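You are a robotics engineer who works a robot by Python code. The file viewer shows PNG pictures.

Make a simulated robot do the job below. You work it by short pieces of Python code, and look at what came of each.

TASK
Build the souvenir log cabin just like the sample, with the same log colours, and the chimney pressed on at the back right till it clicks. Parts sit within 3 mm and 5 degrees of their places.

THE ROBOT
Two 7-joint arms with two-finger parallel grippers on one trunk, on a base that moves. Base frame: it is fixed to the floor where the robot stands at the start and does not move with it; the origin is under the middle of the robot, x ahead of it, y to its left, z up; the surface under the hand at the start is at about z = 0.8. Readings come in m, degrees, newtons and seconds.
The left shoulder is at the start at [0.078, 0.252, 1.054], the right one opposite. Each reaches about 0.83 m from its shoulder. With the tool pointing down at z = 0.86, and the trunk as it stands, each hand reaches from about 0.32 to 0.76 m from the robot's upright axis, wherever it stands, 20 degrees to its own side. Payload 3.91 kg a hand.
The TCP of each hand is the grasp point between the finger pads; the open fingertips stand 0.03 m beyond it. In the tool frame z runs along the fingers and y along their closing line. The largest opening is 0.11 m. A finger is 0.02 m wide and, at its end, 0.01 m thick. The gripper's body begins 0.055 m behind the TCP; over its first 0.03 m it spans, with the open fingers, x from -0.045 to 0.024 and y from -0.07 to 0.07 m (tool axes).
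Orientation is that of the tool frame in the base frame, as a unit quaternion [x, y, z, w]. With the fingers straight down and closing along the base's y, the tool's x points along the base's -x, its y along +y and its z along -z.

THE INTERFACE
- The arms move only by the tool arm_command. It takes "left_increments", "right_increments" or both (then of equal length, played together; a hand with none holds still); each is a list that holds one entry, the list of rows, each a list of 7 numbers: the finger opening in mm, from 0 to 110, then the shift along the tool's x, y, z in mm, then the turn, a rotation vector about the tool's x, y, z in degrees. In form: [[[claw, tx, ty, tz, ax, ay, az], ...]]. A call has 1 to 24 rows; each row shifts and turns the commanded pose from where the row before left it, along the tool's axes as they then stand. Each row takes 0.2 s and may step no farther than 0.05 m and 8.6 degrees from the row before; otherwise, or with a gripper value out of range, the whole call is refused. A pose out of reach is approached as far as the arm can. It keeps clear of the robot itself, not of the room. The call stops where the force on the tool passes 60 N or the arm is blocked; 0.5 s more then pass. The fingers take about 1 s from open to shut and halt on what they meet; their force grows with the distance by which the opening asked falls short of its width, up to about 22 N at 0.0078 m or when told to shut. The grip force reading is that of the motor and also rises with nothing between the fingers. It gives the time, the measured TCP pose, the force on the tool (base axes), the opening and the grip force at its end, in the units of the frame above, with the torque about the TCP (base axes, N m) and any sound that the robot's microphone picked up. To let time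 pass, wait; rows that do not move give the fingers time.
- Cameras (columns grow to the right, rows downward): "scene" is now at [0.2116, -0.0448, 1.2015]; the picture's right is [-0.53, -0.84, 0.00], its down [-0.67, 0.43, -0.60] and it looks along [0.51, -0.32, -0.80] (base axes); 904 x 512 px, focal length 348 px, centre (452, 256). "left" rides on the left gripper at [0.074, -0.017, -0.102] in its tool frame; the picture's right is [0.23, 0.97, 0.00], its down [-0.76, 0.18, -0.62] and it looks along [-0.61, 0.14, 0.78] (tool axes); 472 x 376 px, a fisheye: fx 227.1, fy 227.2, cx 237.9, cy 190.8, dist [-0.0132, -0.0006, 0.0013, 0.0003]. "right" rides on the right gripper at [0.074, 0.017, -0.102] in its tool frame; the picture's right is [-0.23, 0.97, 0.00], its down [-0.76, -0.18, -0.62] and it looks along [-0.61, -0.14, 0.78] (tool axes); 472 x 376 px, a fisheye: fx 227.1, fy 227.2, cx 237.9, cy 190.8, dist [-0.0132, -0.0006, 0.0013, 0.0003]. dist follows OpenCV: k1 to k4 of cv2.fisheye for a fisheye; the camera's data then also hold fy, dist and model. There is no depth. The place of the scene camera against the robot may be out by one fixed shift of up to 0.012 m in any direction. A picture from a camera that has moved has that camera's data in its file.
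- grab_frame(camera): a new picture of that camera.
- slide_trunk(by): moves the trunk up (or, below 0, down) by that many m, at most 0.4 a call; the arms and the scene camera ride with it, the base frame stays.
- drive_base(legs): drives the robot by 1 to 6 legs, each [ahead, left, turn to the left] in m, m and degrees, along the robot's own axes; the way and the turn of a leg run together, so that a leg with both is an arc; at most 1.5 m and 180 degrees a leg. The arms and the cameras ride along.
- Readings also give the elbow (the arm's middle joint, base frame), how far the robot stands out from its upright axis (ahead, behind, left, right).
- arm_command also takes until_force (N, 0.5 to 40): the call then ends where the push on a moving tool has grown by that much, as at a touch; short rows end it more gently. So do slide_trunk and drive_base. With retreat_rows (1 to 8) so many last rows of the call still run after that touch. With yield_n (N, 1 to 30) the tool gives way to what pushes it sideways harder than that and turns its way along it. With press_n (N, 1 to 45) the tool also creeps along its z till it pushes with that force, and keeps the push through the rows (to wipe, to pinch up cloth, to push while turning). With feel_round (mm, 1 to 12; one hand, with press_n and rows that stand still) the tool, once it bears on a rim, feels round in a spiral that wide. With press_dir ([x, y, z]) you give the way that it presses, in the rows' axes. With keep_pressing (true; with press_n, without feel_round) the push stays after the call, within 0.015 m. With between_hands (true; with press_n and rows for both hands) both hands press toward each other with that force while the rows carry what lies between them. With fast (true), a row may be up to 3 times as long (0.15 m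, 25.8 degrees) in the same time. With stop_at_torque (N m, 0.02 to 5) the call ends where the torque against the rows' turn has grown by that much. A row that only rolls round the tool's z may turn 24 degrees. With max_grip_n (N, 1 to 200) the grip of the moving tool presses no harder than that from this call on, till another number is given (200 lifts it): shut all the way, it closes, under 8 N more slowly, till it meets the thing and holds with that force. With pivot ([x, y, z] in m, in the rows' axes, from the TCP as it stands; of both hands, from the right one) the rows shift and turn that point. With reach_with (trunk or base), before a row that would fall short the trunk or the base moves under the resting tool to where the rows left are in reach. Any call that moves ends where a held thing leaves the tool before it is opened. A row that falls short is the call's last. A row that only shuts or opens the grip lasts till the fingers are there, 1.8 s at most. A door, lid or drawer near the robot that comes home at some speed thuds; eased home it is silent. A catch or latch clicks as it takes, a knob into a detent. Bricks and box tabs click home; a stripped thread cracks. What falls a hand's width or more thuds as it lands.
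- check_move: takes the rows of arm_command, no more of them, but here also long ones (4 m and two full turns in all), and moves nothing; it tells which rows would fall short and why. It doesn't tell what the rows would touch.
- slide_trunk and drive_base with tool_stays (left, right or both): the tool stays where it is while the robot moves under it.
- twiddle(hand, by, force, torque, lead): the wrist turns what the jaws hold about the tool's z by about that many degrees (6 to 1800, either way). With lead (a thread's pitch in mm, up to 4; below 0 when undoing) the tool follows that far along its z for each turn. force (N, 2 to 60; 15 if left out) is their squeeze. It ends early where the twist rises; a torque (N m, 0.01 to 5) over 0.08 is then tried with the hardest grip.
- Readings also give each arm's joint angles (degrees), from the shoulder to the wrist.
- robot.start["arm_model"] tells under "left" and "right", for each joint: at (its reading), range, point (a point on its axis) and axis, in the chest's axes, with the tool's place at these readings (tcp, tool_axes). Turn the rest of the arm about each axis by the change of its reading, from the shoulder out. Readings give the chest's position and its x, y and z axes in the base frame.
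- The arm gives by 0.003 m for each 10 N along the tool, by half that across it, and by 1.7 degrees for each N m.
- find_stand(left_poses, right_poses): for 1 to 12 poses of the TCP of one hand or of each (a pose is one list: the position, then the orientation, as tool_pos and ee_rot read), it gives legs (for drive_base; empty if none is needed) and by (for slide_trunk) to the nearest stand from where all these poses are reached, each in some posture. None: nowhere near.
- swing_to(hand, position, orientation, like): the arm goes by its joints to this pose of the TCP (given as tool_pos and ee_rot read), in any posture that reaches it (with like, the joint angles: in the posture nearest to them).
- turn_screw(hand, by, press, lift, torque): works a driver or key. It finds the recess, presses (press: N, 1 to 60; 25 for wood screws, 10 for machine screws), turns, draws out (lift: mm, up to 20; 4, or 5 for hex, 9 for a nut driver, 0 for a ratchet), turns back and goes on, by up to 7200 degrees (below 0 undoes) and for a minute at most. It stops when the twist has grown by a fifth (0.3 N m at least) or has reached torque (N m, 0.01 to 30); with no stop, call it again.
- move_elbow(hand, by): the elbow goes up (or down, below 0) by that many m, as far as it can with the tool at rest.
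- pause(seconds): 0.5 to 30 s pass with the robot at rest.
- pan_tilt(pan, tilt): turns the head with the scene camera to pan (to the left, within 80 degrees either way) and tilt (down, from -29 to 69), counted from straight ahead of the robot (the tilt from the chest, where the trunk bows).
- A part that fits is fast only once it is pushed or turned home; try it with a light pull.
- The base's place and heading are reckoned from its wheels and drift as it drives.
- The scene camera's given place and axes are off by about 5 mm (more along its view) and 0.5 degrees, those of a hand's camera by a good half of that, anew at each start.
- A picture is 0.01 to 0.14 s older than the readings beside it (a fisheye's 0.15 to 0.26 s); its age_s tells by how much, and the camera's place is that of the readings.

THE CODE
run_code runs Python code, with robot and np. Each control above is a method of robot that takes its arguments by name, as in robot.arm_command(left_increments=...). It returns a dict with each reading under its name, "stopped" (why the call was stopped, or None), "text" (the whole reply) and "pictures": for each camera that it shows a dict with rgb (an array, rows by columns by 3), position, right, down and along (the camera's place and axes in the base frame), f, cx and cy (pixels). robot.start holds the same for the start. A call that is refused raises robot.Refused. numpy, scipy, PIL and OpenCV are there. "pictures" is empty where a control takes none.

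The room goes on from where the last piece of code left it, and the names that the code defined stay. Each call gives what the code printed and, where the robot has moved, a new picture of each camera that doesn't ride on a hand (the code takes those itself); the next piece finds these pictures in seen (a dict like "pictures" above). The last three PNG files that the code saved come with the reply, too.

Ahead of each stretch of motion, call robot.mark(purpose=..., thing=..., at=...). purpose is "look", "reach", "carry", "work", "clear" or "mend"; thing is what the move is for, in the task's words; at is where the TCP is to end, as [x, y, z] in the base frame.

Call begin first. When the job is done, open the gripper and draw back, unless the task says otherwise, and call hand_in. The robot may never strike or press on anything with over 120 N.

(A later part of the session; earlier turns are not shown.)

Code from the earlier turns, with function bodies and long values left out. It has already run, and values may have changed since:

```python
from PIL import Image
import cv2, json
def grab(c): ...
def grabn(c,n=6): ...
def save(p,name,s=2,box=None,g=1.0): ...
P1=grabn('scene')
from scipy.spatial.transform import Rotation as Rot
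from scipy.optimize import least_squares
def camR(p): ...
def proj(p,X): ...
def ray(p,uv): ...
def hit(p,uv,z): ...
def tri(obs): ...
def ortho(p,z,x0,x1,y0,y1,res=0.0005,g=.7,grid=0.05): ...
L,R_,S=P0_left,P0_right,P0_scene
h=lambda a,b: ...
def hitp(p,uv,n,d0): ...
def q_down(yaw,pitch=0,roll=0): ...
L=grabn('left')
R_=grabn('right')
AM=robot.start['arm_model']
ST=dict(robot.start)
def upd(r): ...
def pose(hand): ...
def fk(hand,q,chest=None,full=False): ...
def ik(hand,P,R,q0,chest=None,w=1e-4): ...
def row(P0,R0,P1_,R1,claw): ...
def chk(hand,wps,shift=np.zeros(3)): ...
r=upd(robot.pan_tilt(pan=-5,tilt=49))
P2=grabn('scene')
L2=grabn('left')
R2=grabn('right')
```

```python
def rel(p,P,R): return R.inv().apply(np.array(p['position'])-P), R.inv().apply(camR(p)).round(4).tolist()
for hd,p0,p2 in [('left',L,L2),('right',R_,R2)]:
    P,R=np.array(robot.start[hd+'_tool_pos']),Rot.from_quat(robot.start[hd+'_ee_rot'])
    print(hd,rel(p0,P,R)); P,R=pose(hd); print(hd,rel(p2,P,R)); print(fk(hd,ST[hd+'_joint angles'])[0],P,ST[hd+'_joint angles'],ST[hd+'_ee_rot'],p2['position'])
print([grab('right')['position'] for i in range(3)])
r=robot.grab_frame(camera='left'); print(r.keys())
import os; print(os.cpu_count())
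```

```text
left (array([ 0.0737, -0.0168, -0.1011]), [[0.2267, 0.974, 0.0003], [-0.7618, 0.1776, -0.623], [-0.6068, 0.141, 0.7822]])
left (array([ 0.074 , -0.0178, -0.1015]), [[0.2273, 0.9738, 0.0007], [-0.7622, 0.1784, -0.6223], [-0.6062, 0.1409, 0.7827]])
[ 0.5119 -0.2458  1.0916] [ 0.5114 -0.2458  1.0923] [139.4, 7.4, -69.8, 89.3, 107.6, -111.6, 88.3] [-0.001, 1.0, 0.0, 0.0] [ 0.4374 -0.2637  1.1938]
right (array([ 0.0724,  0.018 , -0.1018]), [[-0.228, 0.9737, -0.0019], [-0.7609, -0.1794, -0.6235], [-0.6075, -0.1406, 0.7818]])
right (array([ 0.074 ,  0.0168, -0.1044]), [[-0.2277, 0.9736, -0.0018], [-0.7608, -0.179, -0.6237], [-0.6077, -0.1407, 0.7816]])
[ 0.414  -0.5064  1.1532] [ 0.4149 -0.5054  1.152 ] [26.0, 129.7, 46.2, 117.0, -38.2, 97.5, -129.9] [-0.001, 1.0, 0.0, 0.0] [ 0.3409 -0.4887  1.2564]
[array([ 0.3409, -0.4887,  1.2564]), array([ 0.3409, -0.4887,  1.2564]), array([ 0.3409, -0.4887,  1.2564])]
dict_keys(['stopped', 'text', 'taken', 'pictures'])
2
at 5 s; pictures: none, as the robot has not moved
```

```python
src=r'''
from scipy.ndimage import map_coordinates
def prism(poly,x0,x1,sharp=None,axis='x',caps=(True,True)):
    # poly: convex, counter-clockwise, (y,z) for axis x or (x,y) for axis z
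    poly=np.asarray(poly,float); n=len(poly)
    if axis=='x': V=np.r_[np.c_[np.full(n,x0),poly],np.c_[np.full(n,x1),poly]]
    elif axis=='z': V=np.r_[np.c_[poly,np.full(n,x0)],np.c_[poly,np.full(n,x1)]]
    else: V=np.r_[np.c_[poly[:,0],np.full(n,x0),poly[:,1]],np.c_[poly[:,0],np.full(n,x1),poly[:,1]]]
    return dict(V=V,n=n,sharp=sharp,caps=caps)
def box(x0,x1,y0,y1,z0,z1,sharp=True): return prism([(x0,y0),(x1,y0),(x1,y1),(x0,y1)],z0,z1,[sharp]*4,'z',(sharp,sharp))
def xf(pcs,R,t): return [dict(p,V=p['V']@R.T+t) for p in pcs]
def Rz(d): c,s=np.cos(np.radians(d)),np.sin(np.radians(d)); return np.array([[c,-s,0],[s,c,0],[0,0,1.]])
def planes(pc):
    V=pc['V'];n=pc['n'];c=V.mean(0); i=np.arange(n); j=(i+1)%n
    N=np.cross(V[j]-V[i],V[i+n]-V[i]); ax=V[n]-V[0]; N=np.r_[N,[-ax],[ax]]; N/=np.linalg.norm(N,axis=1)[:,None]+1e-15
    Pn=np.r_[V[i],[V[0]],[V[n]]]; sg=np.sign(((Pn-c)*N).sum(1)); N*=sg[:,None]; return N,(N*Pn).sum(1)
def sect(r,zt,zb,k=7):
    a=np.linspace(-np.arcsin(min(zb/r,.9995)),np.arcsin(min(zt/r,.9995)),k); s=np.c_[r*np.cos(a),r*np.sin(a)]
    return np.r_[s,s[::-1]*[-1,1]]
def circ(r,c=(0,0),k=24): a=np.arange(k)*2*np.pi/k; return np.c_[c[0]+r*np.cos(a),c[1]+r*np.sin(a)]
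def logm(G,S,topn=True):
    r=G['D']/2;hh=G['H']/2;hn=G['HN']/2;w=G['NW']/2;e=S/2+G['OV'];f=sect(r,hh,hh);nn=sect(r,hn if topn else hh,hn)
    return [prism(f,-e,-S/2-w,caps=(True,topn)),prism(nn,-S/2-w,-S/2+w,caps=(None,None)),prism(f,-S/2+w,S/2-w,caps=(topn,topn)),prism(nn,S/2-w,S/2+w,caps=(None,None)),prism(f,S/2+w,e,caps=(topn,True))]
def gablem(G):
    b=G['GB']; hh=G['H']/2
    return logm(G,G['SS'],False)+[prism([(-b,hh-.003),(b,hh-.003),(b,hh),(0,G['GH']),(-b,hh)],-G['GT']/2,G['GT']/2,None,'y',(False,False))]
def roofm(G):
    # origin: ridge middle at the eaves' lowest level; x along the ridge
    w=G['RW'];s=G['RS'];t=G['RT'];L=G['RL']/2; c=1/np.hypot(1,s); sn=s*c
    pl=np.array([(0,w*s),(w,0),(w+t*sn,t*c),(0,w*s+t/c)])
    return [prism(pl,-L,L,None,caps=(False,False)),prism(pl*[-1,1],-L,L,None,caps=(False,False)),box(-L,L,-G['BW']/2,G['BW']/2,w*s,G['BH'],False),
      prism(circ(G['SR'],(G['PX'],G['PY'])),(w-G['PY'])*s,G['SH'],None,'z',(None,False)),prism(circ(G['PR'],(G['PX'],G['PY'])),G['SH'],G['PH'],None,'z',(True,False))]
def chimm(G):
    return [prism(circ(G['CR']),0,G['CH']-G['CC'],None,'z',(False,None)),prism(circ(G['CR2']),G['CH']-G['CC'],G['CH'],None,'z',(False,False))]
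def platem(G):
    # origin: middle of the plate's top
    p=[box(-G['PLX']/2,G['PLX']/2,-G['PLY']/2,G['PLY']/2,-G['PLH'],0,False),box(G['STX']-G['STA']/2,G['STX']+G['STA']/2,-G['STB']/2,G['STB']/2,0,G['STH'],False)]
    for s in(-1,1): p+=xf(logm(G,G['SL']),Rz(90),np.array([s*G['SS']/2,0,G['SZ']]))
    return p
def gripm(w,m=0.003):
    p=[box(-.02-m,.026+m,-.072-m,.072+m,-.085,-.053+m)]
    for s in(-1,1):
        a,b=sorted([s*(w/2-m),s*(w/2+.016+m)]); p.append(box(-.013-m,.013+m,a,b,-.06,.007+m))
        a,b=sorted([s*(w/2-m),s*(w/2+.011+m)]); p.append(box(-.011-m,.011+m,a,b,0,.03+m))
    p.append(box(-.05,.034,-.066,.066,-.25,-.08))
    return p
def occluded(o,X,pcs,eps=0.0003):
    occ=np.zeros(len(X),bool); D=X-o; Ln=np.linalg.norm(D,axis=1); U=D/Ln[:,None]
    for pc in pcs:
        c=pc['V'].mean(0); rad=np.linalg.norm(pc['V']-c,axis=1).max(); tt=U@(c-o)
        m=(np.dot(c-o,c-o)-tt**2<rad**2)&~occ
        if not m.any(): continue
        N,d=planes(pc); num=(d-eps-N@o); den=D[m]@N.T
        with np.errstate(all='ignore'): t=num/den
        t0=np.where(den<0,t,-np.inf).max(1); t1=np.where(den>0,t,np.inf).min(1)
        occ[np.where(m)[0][(np.maximum(t0,0)<np.minimum(t1,1))]]=True
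    return occ
def samples(cam,pcs,step=3.0):
    o=np.asarray(cam['position']); I=[];J=[];T=[];K=[];off=0
    for k,pc in enumerate(pcs):
        V=pc['V'];n=pc['n'];N,d=planes(pc);fr=N@o>d; uv=proj(cam,V); E=[]
        for i in range(n):
            j=(i+1)%n; a,b=fr[i-1],fr[i]
            if a!=b or (a and pc['sharp'] and pc['sharp'][i]): E.append((i,i+n))
            for c in(0,1):
                if pc['caps'][c] is None: continue
                if fr[i]!=fr[n+c] or (fr[i] and pc['caps'][c]): E.append((i+c*n,j+c*n))
        for i,j in E:
            l=min(np.linalg.norm(uv[i]-uv[j]),600)
            if l<0.7: continue
            m=max(1,int(l/step))
            for t in (np.arange(m)+.5)/m: I.append(i+off);J.append(j+off);T.append(t);K.append(k)
        off+=len(V)
    return np.array(I,int),np.array(J,int),np.array(T),np.array(K,int)
def allV(pcs): return np.concatenate([p['V'] for p in pcs])
def inimg(cam,X,uv,mg=5):
    hh,ww=cam['rgb'].shape[:2]; ok=(uv[:,0]>mg)&(uv[:,0]<ww-mg)&(uv[:,1]>mg)&(uv[:,1]<hh-mg)&(((X-cam['position'])@cam['along'])>0.01)
    if cam.get('model')=='fisheye': ok&=np.hypot(uv[:,0]-cam['cx'],uv[:,1]-cam['cy'])<238
    return ok
def visible(cam,pcs,allp,step=3.0):
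    I,J,T,K=samples(cam,pcs,step)
    if len(I)==0: return I,J,T,np.zeros((0,2)),np.zeros((0,2))
    V=allV(pcs); X=V[I]+(V[J]-V[I])*T[:,None]; uv=proj(cam,X); ok=inimg(cam,X,uv)
    I,J,T,X,uv=I[ok],J[ok],T[ok],X[ok],uv[ok]
    if len(I)==0: return I,J,T,np.zeros((0,2)),np.zeros((0,2))
    ok=~occluded(np.asarray(cam['position']),X,allp); I,J,T,X,uv=I[ok],J[ok],T[ok],X[ok],uv[ok]
    e=V[J]-V[I]; tg=proj(cam,X+1e-4*e/np.linalg.norm(e,axis=1)[:,None])-uv; tg/=np.linalg.norm(tg,axis=1)[:,None]+1e-12
    return I,J,T,uv,np.c_[-tg[:,1],tg[:,0]]
def search(img,uv,nr,w):
    s=np.arange(-w-1,w+1.01,.25); tg=np.c_[nr[:,1],-nr[:,0]]; pr=0
    for a in(-1,0,1):
        q=uv[:,None]+s[None,:,None]*nr[:,None]+a*tg[:,None]-.5
        pr=pr+np.stack([map_coordinates(img[c],[q[...,1],q[...,0]],order=3,prefilter=False,mode='nearest') for c in range(len(img))],-1)/3
    g=np.linalg.norm(pr[:,4:]-pr[:,:-4],axis=2); s=s[2:-2]
    pk=np.zeros_like(g,bool); pk[:,1:-1]=(g[:,1:-1]>=g[:,:-2])&(g[:,1:-1]>g[:,2:])
    sc=np.where(pk,np.minimum(g,45)*np.exp(-.5*(s/(0.8*w))**2),0); k=np.clip(sc.argmax(1),1,len(s)-2); r=np.arange(len(k))
    a,b,c=g[r,k-1],g[r,k],g[r,k+1]; dl=np.clip(.5*(a-c)/(a-2*b+c-1e-9),-1,1)
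    return s[k]+.25*dl,np.where(sc[r,k]>0,b,0)
def prep(p):
    if '_img' not in p:
        from scipy.ndimage import spline_filter
        a=255*(p['rgb']/255.)**.8; y=a.mean(2)
        p['_img']=[spline_filter(c) for c in(y*1.5,(a[...,0]-a[...,2])*1.2,(a[...,0]-a[...,1])*1.2)]
    return p['_img']
def fit(G,free,views,names,ws=(4,2.5,1.5),prior=None,extra=None,step=3.0,verbose=True,sig=0.6):
    # free: {name: sigma}; prior: {name: mean}
    keys=list(free); sg=np.array([free[k] for k in keys]); mu=np.array([(prior or {}).get(k,G.get(k,0.)) for k in keys])
    for k in keys: G.setdefault(k,0.)
    for w in ws:
        M=[]
        for v in views:
            cam=camof(G,v); objs={n:build(G,n,v) for n in v['objs']}; allp=[p for o in objs.values() for p in o]+occl(G,v)
            for n in names:
                if n not in objs: continue
                I,J,T,uv,nr=visible(cam,objs[n],allp,step*(3 if n in('table',) else 1))
                if len(I)==0: continue
                d,g=search(prep(v['pic']),uv,nr,w); ok=g>7
                if ok.any(): M.append((v,n,I[ok],J[ok],T[ok],(uv+d[:,None]*nr)[ok],nr[ok],np.clip(g[ok]/25,.3,1)))
        def res(x,det=False):
            H=dict(G); H.update(zip(keys,mu+x*sg)); cams={};Vs={};out=[]
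            for v,n,I,J,T,tu,nr,wt in M:
                if v['id'] not in cams: cams[v['id']]=camof(H,v)
                kk=(n,v['id']) if n.startswith('h') else n
                if kk not in Vs: Vs[kk]=allV(build(H,n,v))
                V=Vs[kk]; r=((proj(cams[v['id']],V[I]+(V[J]-V[I])*T[:,None])-tu)*nr).sum(1)
                c=max(.35,w/4); out.append(r if det else wt*np.sign(r)*c*np.sqrt(np.log1p((r/c)**2))/sig)
            if det: return out
            return np.concatenate(out+[x]+([extra(H)] if extra else []))
        x0=(np.array([G[k] for k in keys])-mu)/sg
        s=least_squares(res,x0,max_nfev=7,method='trf',x_scale='jac'); G.update(zip(keys,map(float,mu+s.x*sg)))
    sd=np.sqrt(np.diag(np.linalg.inv(s.jac.T@s.jac)))*sg
    if verbose:
        rr=res(s.x,True); st={}
        for m,r in zip(M,rr): st.setdefault(m[0]['id'],[]).append(r)
        print('med|res|',{k:(len(np.concatenate(x)),round(float(np.median(np.abs(np.concatenate(x)))),2)) for k,x in st.items()})
        print(' '.join(f'{k}={G[k]:.4f}({d:.4f})' for k,d in zip(keys,sd)))
    return dict(zip(keys,sd))
def overlay(G,v,name,s=2,bx=None,g=.65,names=None):
    cam=camof(G,v); a=(255*(v['pic']['rgb']/255.)**g).astype(np.uint8); bx=bx or (0,0,a.shape[1],a.shape[0])
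    im=np.array(Image.fromarray(a).crop(bx).resize((int((bx[2]-bx[0])*s),int((bx[3]-bx[1])*s)),Image.BICUBIC))
    objs={n:build(G,n,v) for n in v['objs']}; allp=[p for o in objs.values() for p in o]+occl(G,v)
    for n in (names or objs):
        if n not in objs: continue
        uv=visible(cam,objs[n],allp,2.5)[3]
        for u in uv: cv2.circle(im,(int(round((u[0]-bx[0])*s-.5)),int(round((u[1]-bx[1])*s-.5))),1,(0,255,255),-1)
    if name: Image.fromarray(im).save(name)
    return im
'''
exec(src)
def g3(G,p,ax='xyz'): return np.array([G.get(p+a,0.) for a in ax])
def camof(G,v):
    p=v['pic']; c=v['cam']; Rc=camR(p); pos=np.array(p['position'],float)
    pos=pos+g3(G,c+'_t')@Rc; Rc=Rot.from_rotvec(g3(G,c+'_r'),degrees=True).as_matrix()@Rc
    if c=='scene': pos=pos+g3(G,'scene_s')
    i='v'+v['id']
    if i+'tx' in G: pos=pos+g3(G,i+'t'); Rc=Rc@Rot.from_rotvec(g3(G,i+'r'),degrees=True).as_matrix().T
    b='b%d'%v['base']
    if b+'x' in G:
        Rb=Rz(G[b+'a']); c0=np.array([.45,-.23,0]); pos=Rb@(pos-c0)+c0+g3(G,b); Rc=Rc@Rb.T
    return dict(p,position=pos,right=Rc[0],down=Rc[1],along=Rc[2])
def shape(G,n):
    if n[:2] in('DS','LS'): return logm(G,G['SS'])
    if n[:2] in('DL','LL'): return logm(G,G['SL'])
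    if n[0]=='G': return gablem(G)
    if n[:4]=='roof': return roofm(G)
    if n[:4]=='chim': return chimm(G)
    if n[:5]=='plate': return platem(G)
def opose(G,n):
    z={'r':0,'c':0,'p':G['PLH']}.get(n[0],G['H']/2)+G['Z0']+G.get(n+'_z',0)
    R=Rz(G.get(n+'_a',0))
    if n+'_p' in G or n+'_r' in G: R=R@Rot.from_euler('YX',[G.get(n+'_p',0),G.get(n+'_r',0)],degrees=True).as_matrix()
    return R,np.array([G[n+'_x'],G[n+'_y'],z])
HELD={}
def hpose(G,n):
    hd,R0,t0=HELD[n]; return R0@Rot.from_rotvec(g3(G,n+'_r'),degrees=True).as_matrix(),t0+g3(G,n+'_t')
def build(G,n,v=None):
    if n=='table': return xf([box(0,G['TLX'],-G['TLY'],0,-.02,0,False)],Rz(G['table_a']),np.array([G['table_x'],G['table_y'],G['Z0']-.0001]))
    if n=='ped': return xf([box(-G['PDX']/2,G['PDX']/2,-G['PDY']/2,G['PDY']/2,0,G['PDH'],False)]+xf(platem(G)[:1],np.eye(3),np.array([0,0,G['PDH']+G['PLH']])),Rz(G['ped_a']),np.array([G['ped_x'],G['ped_y'],G['Z0']]))
    if n=='samp': return xf([box(-.085,.085,-.11,.11,0,.16)],Rz(G['ped_a']),np.array([G['ped_x'],G['ped_y'],G['Z0']+G['PDH']+G['PLH']]))
    if n[0]=='h':
        R,t=hpose(G,n); P,Rt,w=v['tools'][HELD[n][0]]; Rt=Rt.as_matrix(); i='v'+v['id']
        if v['cam']==HELD[n][0] and i+'tx' in G:
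            Q=Rot.from_rotvec(g3(G,i+'r'),degrees=True).as_matrix(); c=np.array(v['pic']['position']); P=c+Q@(P-c)+g3(G,i+'t'); Rt=Q@Rt
        return xf(shape(G,n[1:]),Rt@R,Rt@t+P)
    return xf(shape(G,n),*opose(G,n))
def occl(G,v):
    o=[]
    for hd,(P,R,w) in v['tools'].items():
        g=gripm(w,.003 if hd==v['cam'] else .006)
        if hd!=v['cam']: g.append(box(0,.11,-.05,.05,-.16,-.08))
        o+=xf(g,R.as_matrix(),P)
    return o
G=dict(Z0=.8,D=.025,H=.022,HN=.012,NW=.027,OV=.03,SS=.088,SL=.132,SZ=.011,GB=.066,GH=.055,GT=.02,RW=.075,RS=.65,RT=.006,RL=.21,BW=.016,BH=.075,SR=.014,SH=.06,PR=.004,PH=.078,PX=.05,PY=.03,CR=.014,CR2=.016,CH=.05,CC=.008,PLX=.2,PLY=.245,PLH=.02,STX=-.08,STA=.022,STB=.04,STH=.008,TLX=.58,TLY=1.14,PDX=.22,PDY=.265,PDH=.158,
 table_x=.283,table_y=.138,table_a=.6,ped_x=.75,ped_y=-.148,ped_a=-4.3,plate_x=.447,plate_y=-.232,plate_a=.8,roof_x=.49,roof_y=-.523,roof_a=1.2,chim_x=.83,chim_y=-.325)
for n,(x,y,a) in dict(DS1=(.728,.079,7),LS1=(.72,.021,3),DL1=(.585,-.022,91),LL1=(.435,.04,3),LS2=(.435,.087,1.5),G1=(.38,-.014,1),G2=(.585,-.305,94),DS2=(.70,-.315,-1),DL2=(.71,-.445,109),LL2=(.815,-.455,98)).items():
    G[n+'_x'],G[n+'_y'],G[n+'_a']=x,y,a
OBJS=['table','ped','samp','plate','roof','chim','DS1','DS2','LL1','LL2','LS1','LS2','DL1','DL2','G1','G2']
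t0={hd:(np.array(robot.start[hd+'_tool_pos']),Rot.from_quat(robot.start[hd+'_ee_rot']),.11) for hd in('left','right')}
t1={hd:pose(hd)+(.11,) for hd in('left','right')}
VW={}
for i,c,p,b,t in [('S0','scene',S,0,t0),('S1','scene',P1,0,t0),('L0','left',L,0,t0),('R0','right',R_,0,t0),('S2','scene',P2,1,t1),('L2','left',L2,1,t1),('R2','right',R2,1,t1)]:
    VW[i]=dict(id=i,cam=c,pic=p,base=b,tools=t,objs=list(OBJS))
# first a bundle fit on hand-picked points
t3=lambda a,b:(a/3,b/3)
PT={'pFL':[('S0',h(868,713)),('L0',h(382,45)),('R0',h(641,138)),('L2',t3(1020,52)),('R2',t3(1233,101))],
'pFR':[('S0',h(1180,515)),('L0',h(132,55)),('R0',h(395,188)),('S1',h(1318,884)),('S2',h(1136,965))],
'pBR':[('S0',h(1003,353)),('L0',h(137,239)),('R0',h(449,348)),('S1',h(1115,661)),('S2',h(1042,606)),('L2',t3(510,275))],
'pBL':[('S0',h(720,481)),('L0',h(352,260)),('S1',h(818,762)),('S2',h(650,639)),('L2',t3(925,356)),('R2',t3(1230,342))],
'r1':[('S0',h(1227,449)),('R0',h(329,238)),('L0',h(81,96)),('S1',h(1370,806)),('S2',h(1279,881)),('R2',t3(787,168))],
'r2':[('S0',h(1049,303)),('R0',h(392,386)),('L0',h(98,265)),('S1',h(1162,614)),('S2',h(1149,557)),('L2',t3(382,323)),('R2',t3(843,446))],
'r3':[('S0',h(1355,374)),('R0',h(223,277)),('S1',h(1511,733)),('S2',h(1554,847)),('R2',t3(558,229))],
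'peg':[('S0',h(1150,261)),('L0',h(36,241)),('S1',h(1269,589)),('S2',h(1280,570)),('L2',t3(271,256)),('R2',t3(780,421))],
'g2':[('S0',h(934,332)),('L0',h(164,278)),('R0',h(493,372)),('S1',h(1047,633)),('S2',h(967,556)),('L2',t3(572,347))],
'g1':[('R0',h(731,170)),('S2',h(391,946)),('L2',t3(1143,174)),('R2',t3(1325,160))],
'tR':[('S0',h(1713,264)),('R0',h(37,318)),('R2',t3(113,344))],'tL':[('L0',h(688,60)),('R0',h(824,78)),('L2',t3(1309,152))]}
CAL={}
for c,(st,sr) in dict(scene=(.005,.5),left=(.003,.3),right=(.003,.3)).items():
    for a in 'xyz': CAL[c+'_t'+a]=st; CAL[c+'_r'+a]=sr
for a in 'xyz': CAL['scene_s'+a]=.006
CAL.update(b0x=.004,b0y=.004,b0a=.4)
ks=list(CAL)
X0=np.array([tri([(VW[i]['pic'],uv) for i,uv in o])[0] for o in PT.values()])
def f(x):
    H=dict(zip(ks,x[:len(ks)]*np.array(list(CAL.values())))); cams={i:camof(H,v) for i,v in VW.items()}; X=x[len(ks):].reshape(-1,3)
    return np.concatenate([x[:len(ks)]]+[(proj(cams[i],X[k])-uv)/.5 for k,o in enumerate(PT.values()) for i,uv in o])
s=least_squares(f,np.r_[np.zeros(len(ks)),X0.ravel()],x_scale='jac')
G.update(zip(ks,s.x[:len(ks)]*np.array(list(CAL.values()))))
print({k:round(float(G[k]),4) for k in ks}); print(dict(zip(PT,s.x[len(ks):].reshape(-1,3)))); print(np.std(s.fun[len(ks):])*.5)
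overlay(G,VW['S2'],'a.png');overlay(G,VW['S0'],'b.png');overlay(G,VW['L2'],'c.png',4,(0,0,472,240));
```

```text
{'scene_tx': 0.0007, 'scene_rx': 0.2342, 'scene_ty': 0.0003, 'scene_ry': 0.0941, 'scene_tz': 0.0002, 'scene_rz': 0.8357, 'left_tx': 0.0007, 'left_rx': 0.0208, 'left_ty': 0.003, 'left_ry': 0.1965, 'left_tz': -0.0019, 'left_rz': -0.163, 'right_tx': 0.0004, 'right_rx': 0.0829, 'right_ty': -0.0011, 'right_ry': 0.431, 'right_tz': 0.0005, 'right_rz': 0.5253, 'scene_sx': -0.0022, 'scene_sy': -0.006, 'scene_sz': -0.0088, 'b0x': -0.0001, 'b0y': 0.0018, 'b0a': 0.008}
{'pFL': array([ 0.3434, -0.1108,  0.8074]), 'pFR': array([ 0.3503, -0.3618,  0.8119]), 'pBR': array([ 0.5495, -0.3587,  0.8115]), 'pBL': array([ 0.5443, -0.1059,  0.8091]), 'r1': array([ 0.3841, -0.4543,  0.7939]), 'r2': array([ 0.598 , -0.45  ,  0.7944]), 'r3': array([ 0.3888, -0.6108,  0.7946]), 'peg': array([ 0.5372, -0.4941,  0.8576]), 'g2': array([ 0.5827, -0.3123,  0.8283]), 'g1': array([ 0.3806, -0.0205,  0.8267]), 'tR': array([ 0.31  , -1.0718,  0.7877]), 'tL': array([0.278 , 0.1478, 0.7829])}
0.3555930934832451
at 5 s; pictures: a.png, b.png, c.png
```

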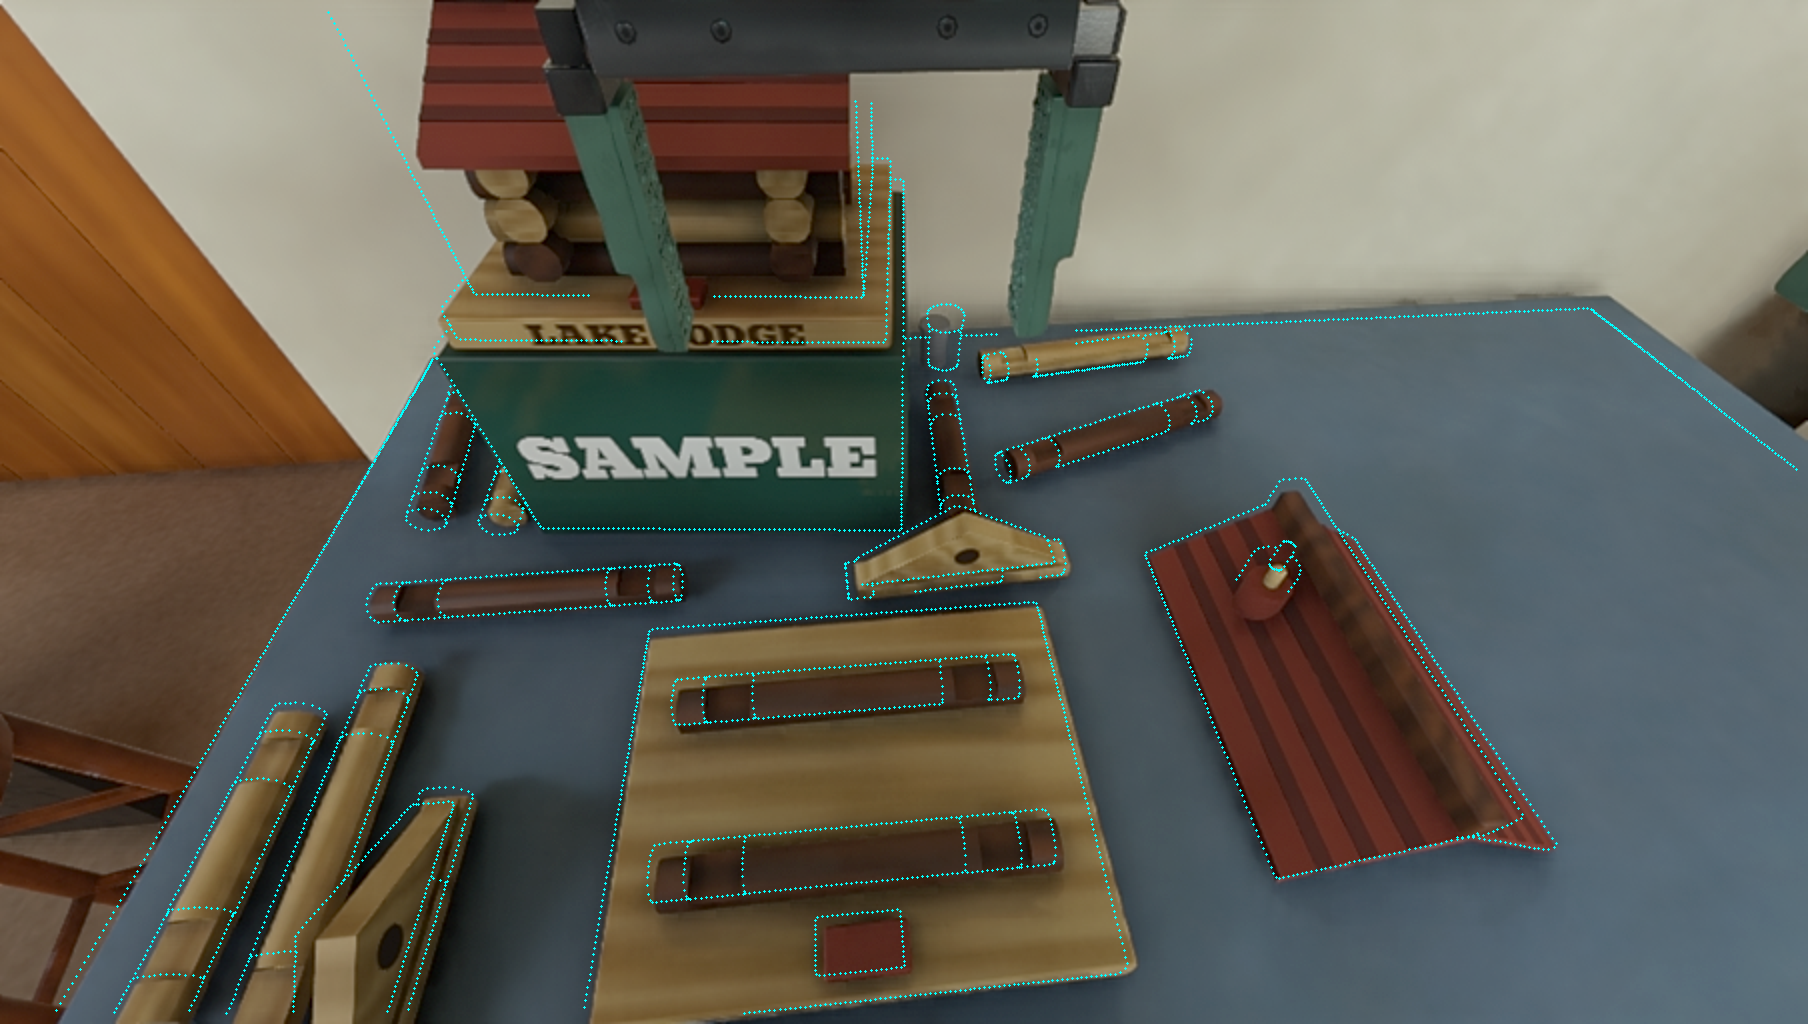

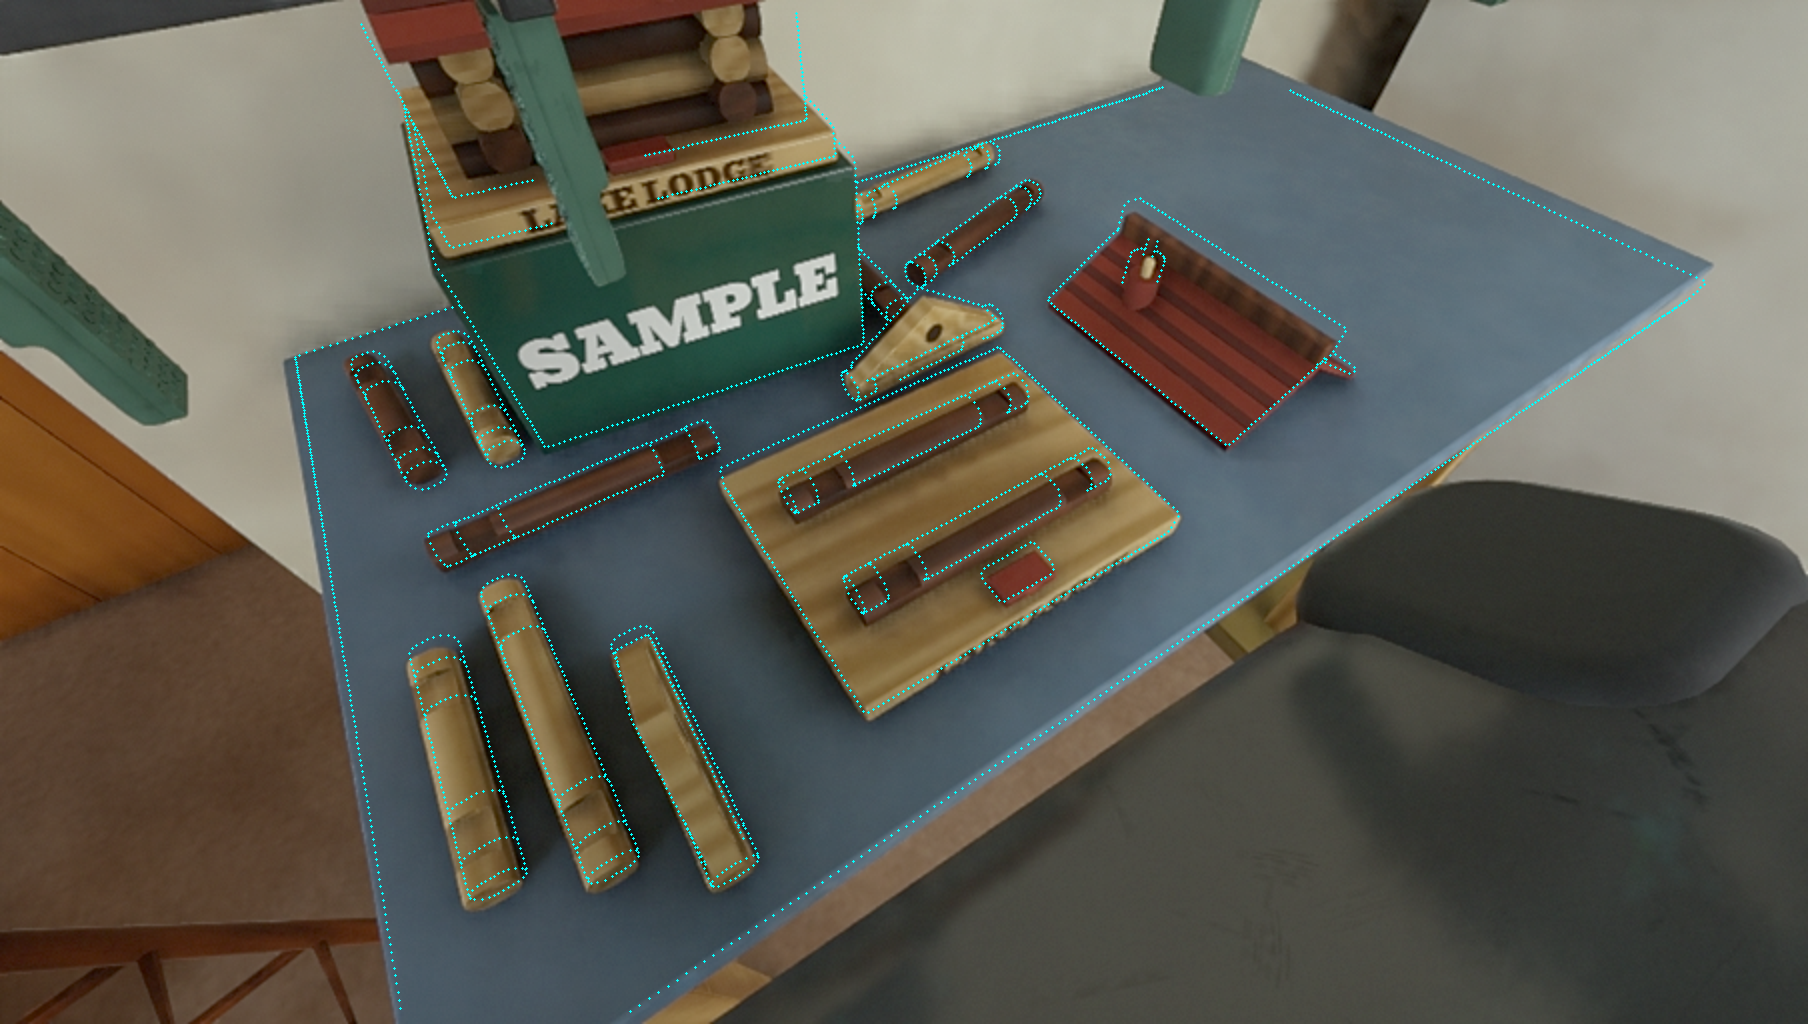

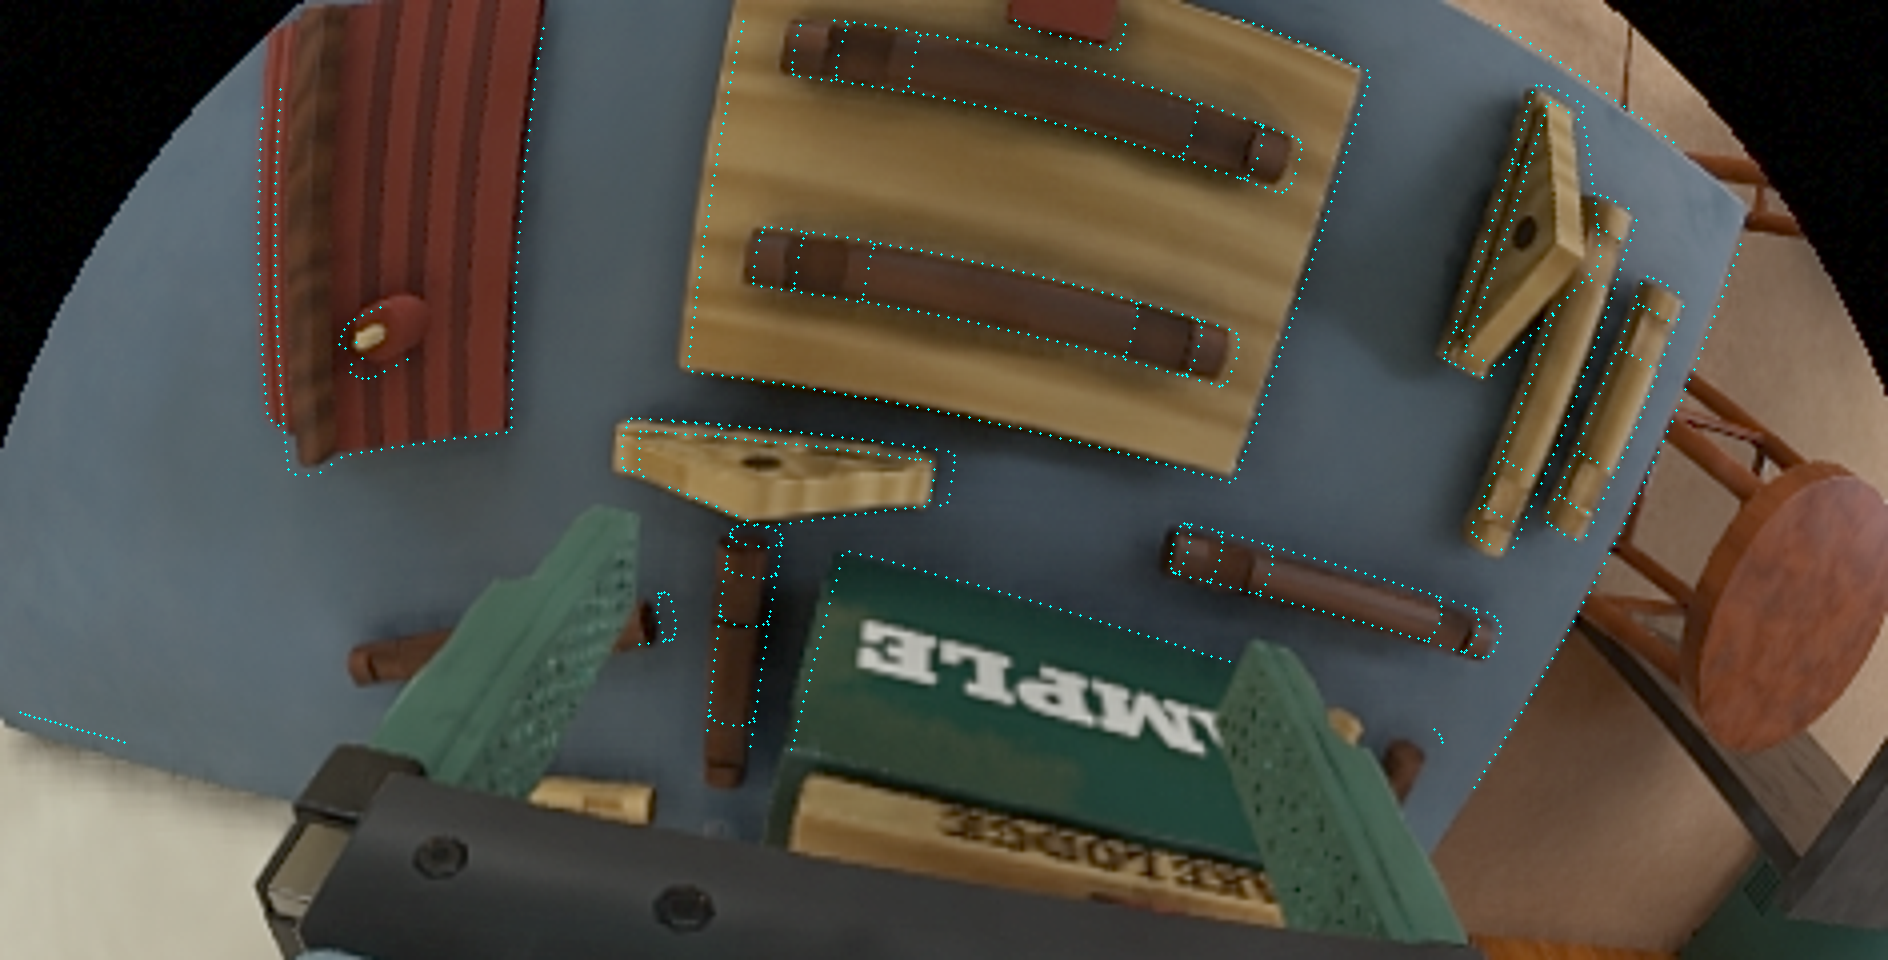

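```python
import time
def gripm(w,m=0.003):
    p=[box(-.016-m,.014+m,-.07-m,.07+m,-.085,-.056+m)]
    for s in(-1,1):
        a,b=sorted([s*(w/2-m),s*(w/2+.014+m)]); p.append(box(-.011-m,.011+m,a,b,-.06,.007+m))
        a,b=sorted([s*(w/2-m),s*(w/2+.010+m)]); p.append(box(-.01-m,.01+m,a,b,0,.029+m))
    p.append(box(-.05,.034,-.062,.062,-.25,-.08))
    return p
def occl(G,v):
    o=[]
    for hd,(P,R,w) in v['tools'].items():
        g=gripm(w,.002 if hd==v['cam'] else .006)
        if hd!=v['cam']: g.append(box(0,.11,-.05,.05,-.16,-.08))
        o+=xf(g,R.as_matrix(),P)
    return o
G.update(Z0=.79,plate_y=-.2345,plate_x=.447,plate_a=1.3,PLY=.251,PLX=.2,SL=.14,SS=.09,OV=.029,NW=.025,roof_x=.493,roof_y=-.53,RL=.213,RS=.62,BH=.068,PH=.068,SH=.052,PX=.045,PY=.035,table_x=.279,table_y=.143,table_a=1.4,TLY=1.21,TLX=.6,ped_x=.755,ped_y=-.15,PDY=.272,PDH=.16,PDX=.22,chim_x=.845,chim_y=-.317,CH=.042,CR=.013,CR2=.014,GH=.053)
for n in ['DS1','DS2','LL1','LL2','LS1','LS2','DL1','DL2','G1','G2']:
    G[n+'_x']=.3+(G[n+'_x']-.3)*1.024; G[n+'_y']=-.2+(G[n+'_y']+.2)*1.024-.003
G['DL2_y']-=.008; G['DS1_x']+=.005; G['LS1_x']+=.003; G['G1_x']-=.004; G['LS2_x']-=.005; G['LL1_x']-=.003
NM=[n for n in OBJS if n!='samp']
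LOOSE=['DS1','DS2','LL1','LL2','LS1','LS2','DL1','DL2','G1','G2']
def posefree(ns,s=.02,a=5):
    d={}
    for n in ns:
        d[n+'_x']=s;d[n+'_y']=s
        if n[:4]!='chim': d[n+'_a']=a
    return d
DIM={k:.003 for k in 'D H HN NW OV SS SL SZ GB GH GT RW RT RL BW BH SR SH PR PH PX PY CR CR2 CH PLX PLY PLH STX STA STB STH PDX PDY PDH'.split()}; DIM.update(RS=.05,TLX=.02,TLY=.02,Z0=.02)
t=time.time()
fit(G,{**posefree(NM),'Z0':.02,'TLX':.02,'TLY':.02},list(VW.values()),NM,ws=(5,4),step=4)
print(time.time()-t)
CALP={k:0. for k in CAL}
fit(G,{**posefree(NM),**DIM,**CAL},list(VW.values()),NM,ws=(3,2),prior=CALP,step=4)
print(time.time()-t)
overlay(G,VW['S2'],'a.png',names=NM);overlay(G,VW['S0'],'b.png',names=NM);overlay(G,VW['L2'],'c.png',4,(0,0,472,240),names=NM);
```

```text
med|res| {'S0': (1657, 0.58), 'S1': (1399, 0.43), 'L0': (981, 0.52), 'R0': (762, 0.45), 'S2': (1874, 0.52), 'L2': (951, 0.54), 'R2': (760, 0.38)}
table_x=0.2760(0.0002) table_y=0.1437(0.0001) table_a=1.4053(0.0164) ped_x=0.7551(0.0001) ped_y=-0.1467(0.0001) ped_a=-3.8518(0.0561) plate_x=0.4467(0.0000) plate_y=-0.2345(0.0000) plate_a=1.4218(0.0256) roof_x=0.4931(0.0001) roof_y=-0.5307(0.0001) roof_a=1.5309(0.0505) chim_x=0.8446(0.0006) chim_y=-0.3174(0.0004) DS1_x=0.7465(0.0002) DS1_y=0.0857(0.0001) DS1_a=8.8487(0.1056) DS2_x=0.7087(0.0003) DS2_y=-0.3179(0.0001) DS2_a=1.5803(0.1728) LL1_x=0.4381(0.0001) LL1_y=0.0437(0.0001) LL1_a=2.7210(0.0495) LL2_x=0.8338(0.0002) LL2_y=-0.4589(0.0002) LL2_a=97.6337(0.1534) LS1_x=0.7382(0.0002) LS1_y=0.0260(0.0001) LS1_a=4.5142(0.1041) LS2_x=0.4357(0.0001) LS2_y=0.0932(0.0001) LS2_a=1.2348(0.0661) DL1_x=0.5912(0.0001) DL1_y=-0.0193(0.0001) DL1_a=91.2078(0.0709) DL2_x=0.7226(0.0001) DL2_y=-0.4588(0.0002) DL2_a=108.1724(0.0842) G1_x=0.3798(0.0001) G1_y=-0.0126(0.0001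) G1_a=1.1523(0.0708) G2_x=0.5908(0.0001) G2_y=-0.3115(0.0001) G2_a=93.8147(0.1129) Z0=0.7897(0.0001) TLX=0.6060(0.0003) TLY=1.2130(0.0004)
5.939749479293823
med|res| {'S0': (1602, 0.19), 'S1': (1371, 0.19), 'L0': (956, 0.26), 'R0': (732, 0.27), 'S2': (1860, 0.2), 'L2': (931, 0.23), 'R2': (744, 0.23)}
table_x=0.2772(0.0020) table_y=0.1451(0.0027) table_a=1.3249(0.0292) ped_x=0.7530(0.0024) ped_y=-0.1458(0.0020) ped_a=-3.8207(0.0639) plate_x=0.4482(0.0019) plate_y=-0.2336(0.0019) plate_a=1.3025(0.0318) roof_x=0.4932(0.0019) roof_y=-0.5289(0.0020) roof_a=1.3621(0.0590) chim_x=0.8432(0.0031) chim_y=-0.3163(0.0019) DS1_x=0.7472(0.0024) DS1_y=0.0862(0.0025) DS1_a=8.6792(0.1226) DS2_x=0.7097(0.0023) DS2_y=-0.3161(0.0019) DS2_a=1.3099(0.1798) LL1_x=0.4387(0.0019) LL1_y=0.0444(0.0024) LL1_a=2.8008(0.0538) LL2_x=0.8334(0.0026) LL2_y=-0.4565(0.0020) LL2_a=97.3585(0.1554) LS1_x=0.7390(0.0024) LS1_y=0.0264(0.0024) LS1_a=4.3315(0.1172) LS2_x=0.4365(0.0019) LS2_y=0.0940(0.0026) LS2_a=1.2679(0.0700) DL1_x=0.5918(0.0020) DL1_y=-0.0186(0.0023) DL1_a=91.0123(0.0757) DL2_x=0.7222(0.0023) DL2_y=-0.4572(0.0020) DL2_a=108.2677(0.0939) G1_x=0.3810(0.0019) G1_y=-0.0113(0.0023) G1_a=1.5980(0.0834) G2_x=0.5916(0.0020) G2_y=-0.3105(0.0019) G2_a=93.8656(0.1193) D=0.0254(0.0001) H=0.0224(0.0002) HN=0.0121(0.0006) NW=0.0250(0.0001) OV=0.0283(0.0001) SS=0.0912(0.0004) SL=0.1418(0.0006) SZ=0.0070(0.0002) GB=0.0642(0.0004) GH=0.0503(0.0004) GT=0.0194(0.0002) RW=0.0748(0.0004) RT=0.0064(0.0004) RL=0.2130(0.0009) BW=0.0160(0.0008) BH=0.0676(0.0005) SR=0.0132(0.0002) SH=0.0535(0.0007) PR=0.0041(0.0002) PH=0.0666(0.0007) PX=0.0455(0.0004) PY=0.0345(0.0005) CR=0.0123(0.0007) CR2=0.0136(0.0005) CH=0.0432(0.0012) PLX=0.2011(0.0008) PLY=0.2526(0.0010) PLH=0.0202(0.0002) STX=-0.0818(0.0004) STA=0.0210(0.0003) STB=0.0389(0.0005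) STH=0.0088(0.0006) PDX=0.2149(0.0012) PDY=0.2720(0.0011) PDH=0.1623(0.0007) RS=0.6218(0.0080) TLX=0.6048(0.0025) TLY=1.2086(0.0050) Z0=0.7908(0.0027) scene_tx=-0.0003(0.0003) scene_rx=0.2689(0.0179) scene_ty=-0.0004(0.0003) scene_ry=0.1253(0.0236) scene_tz=0.0005(0.0005) scene_rz=0.7247(0.0154) left_tx=0.0012(0.0019) left_rx=-0.0132(0.0566) left_ty=0.0038(0.0019) left_ry=0.0457(0.0310) left_tz=-0.0011(0.0020) left_rz=-0.1276(0.0221) right_tx=-0.0010(0.0020) right_rx=0.1485(0.0659) right_ty=-0.0012(0.0020) right_ry=0.1769(0.0401) right_tz=0.0001(0.0020) right_rz=0.3043(0.0295) scene_sx=-0.0017(0.0020) scene_sy=-0.0063(0.0019) scene_sz=-0.0081(0.0020) b0x=-0.0007(0.0004) b0y=0.0016(0.0010) b0a=0.0189(0.0115)
17.12050175666809
at 5 s; pictures: a.png, b.png, c.png
```

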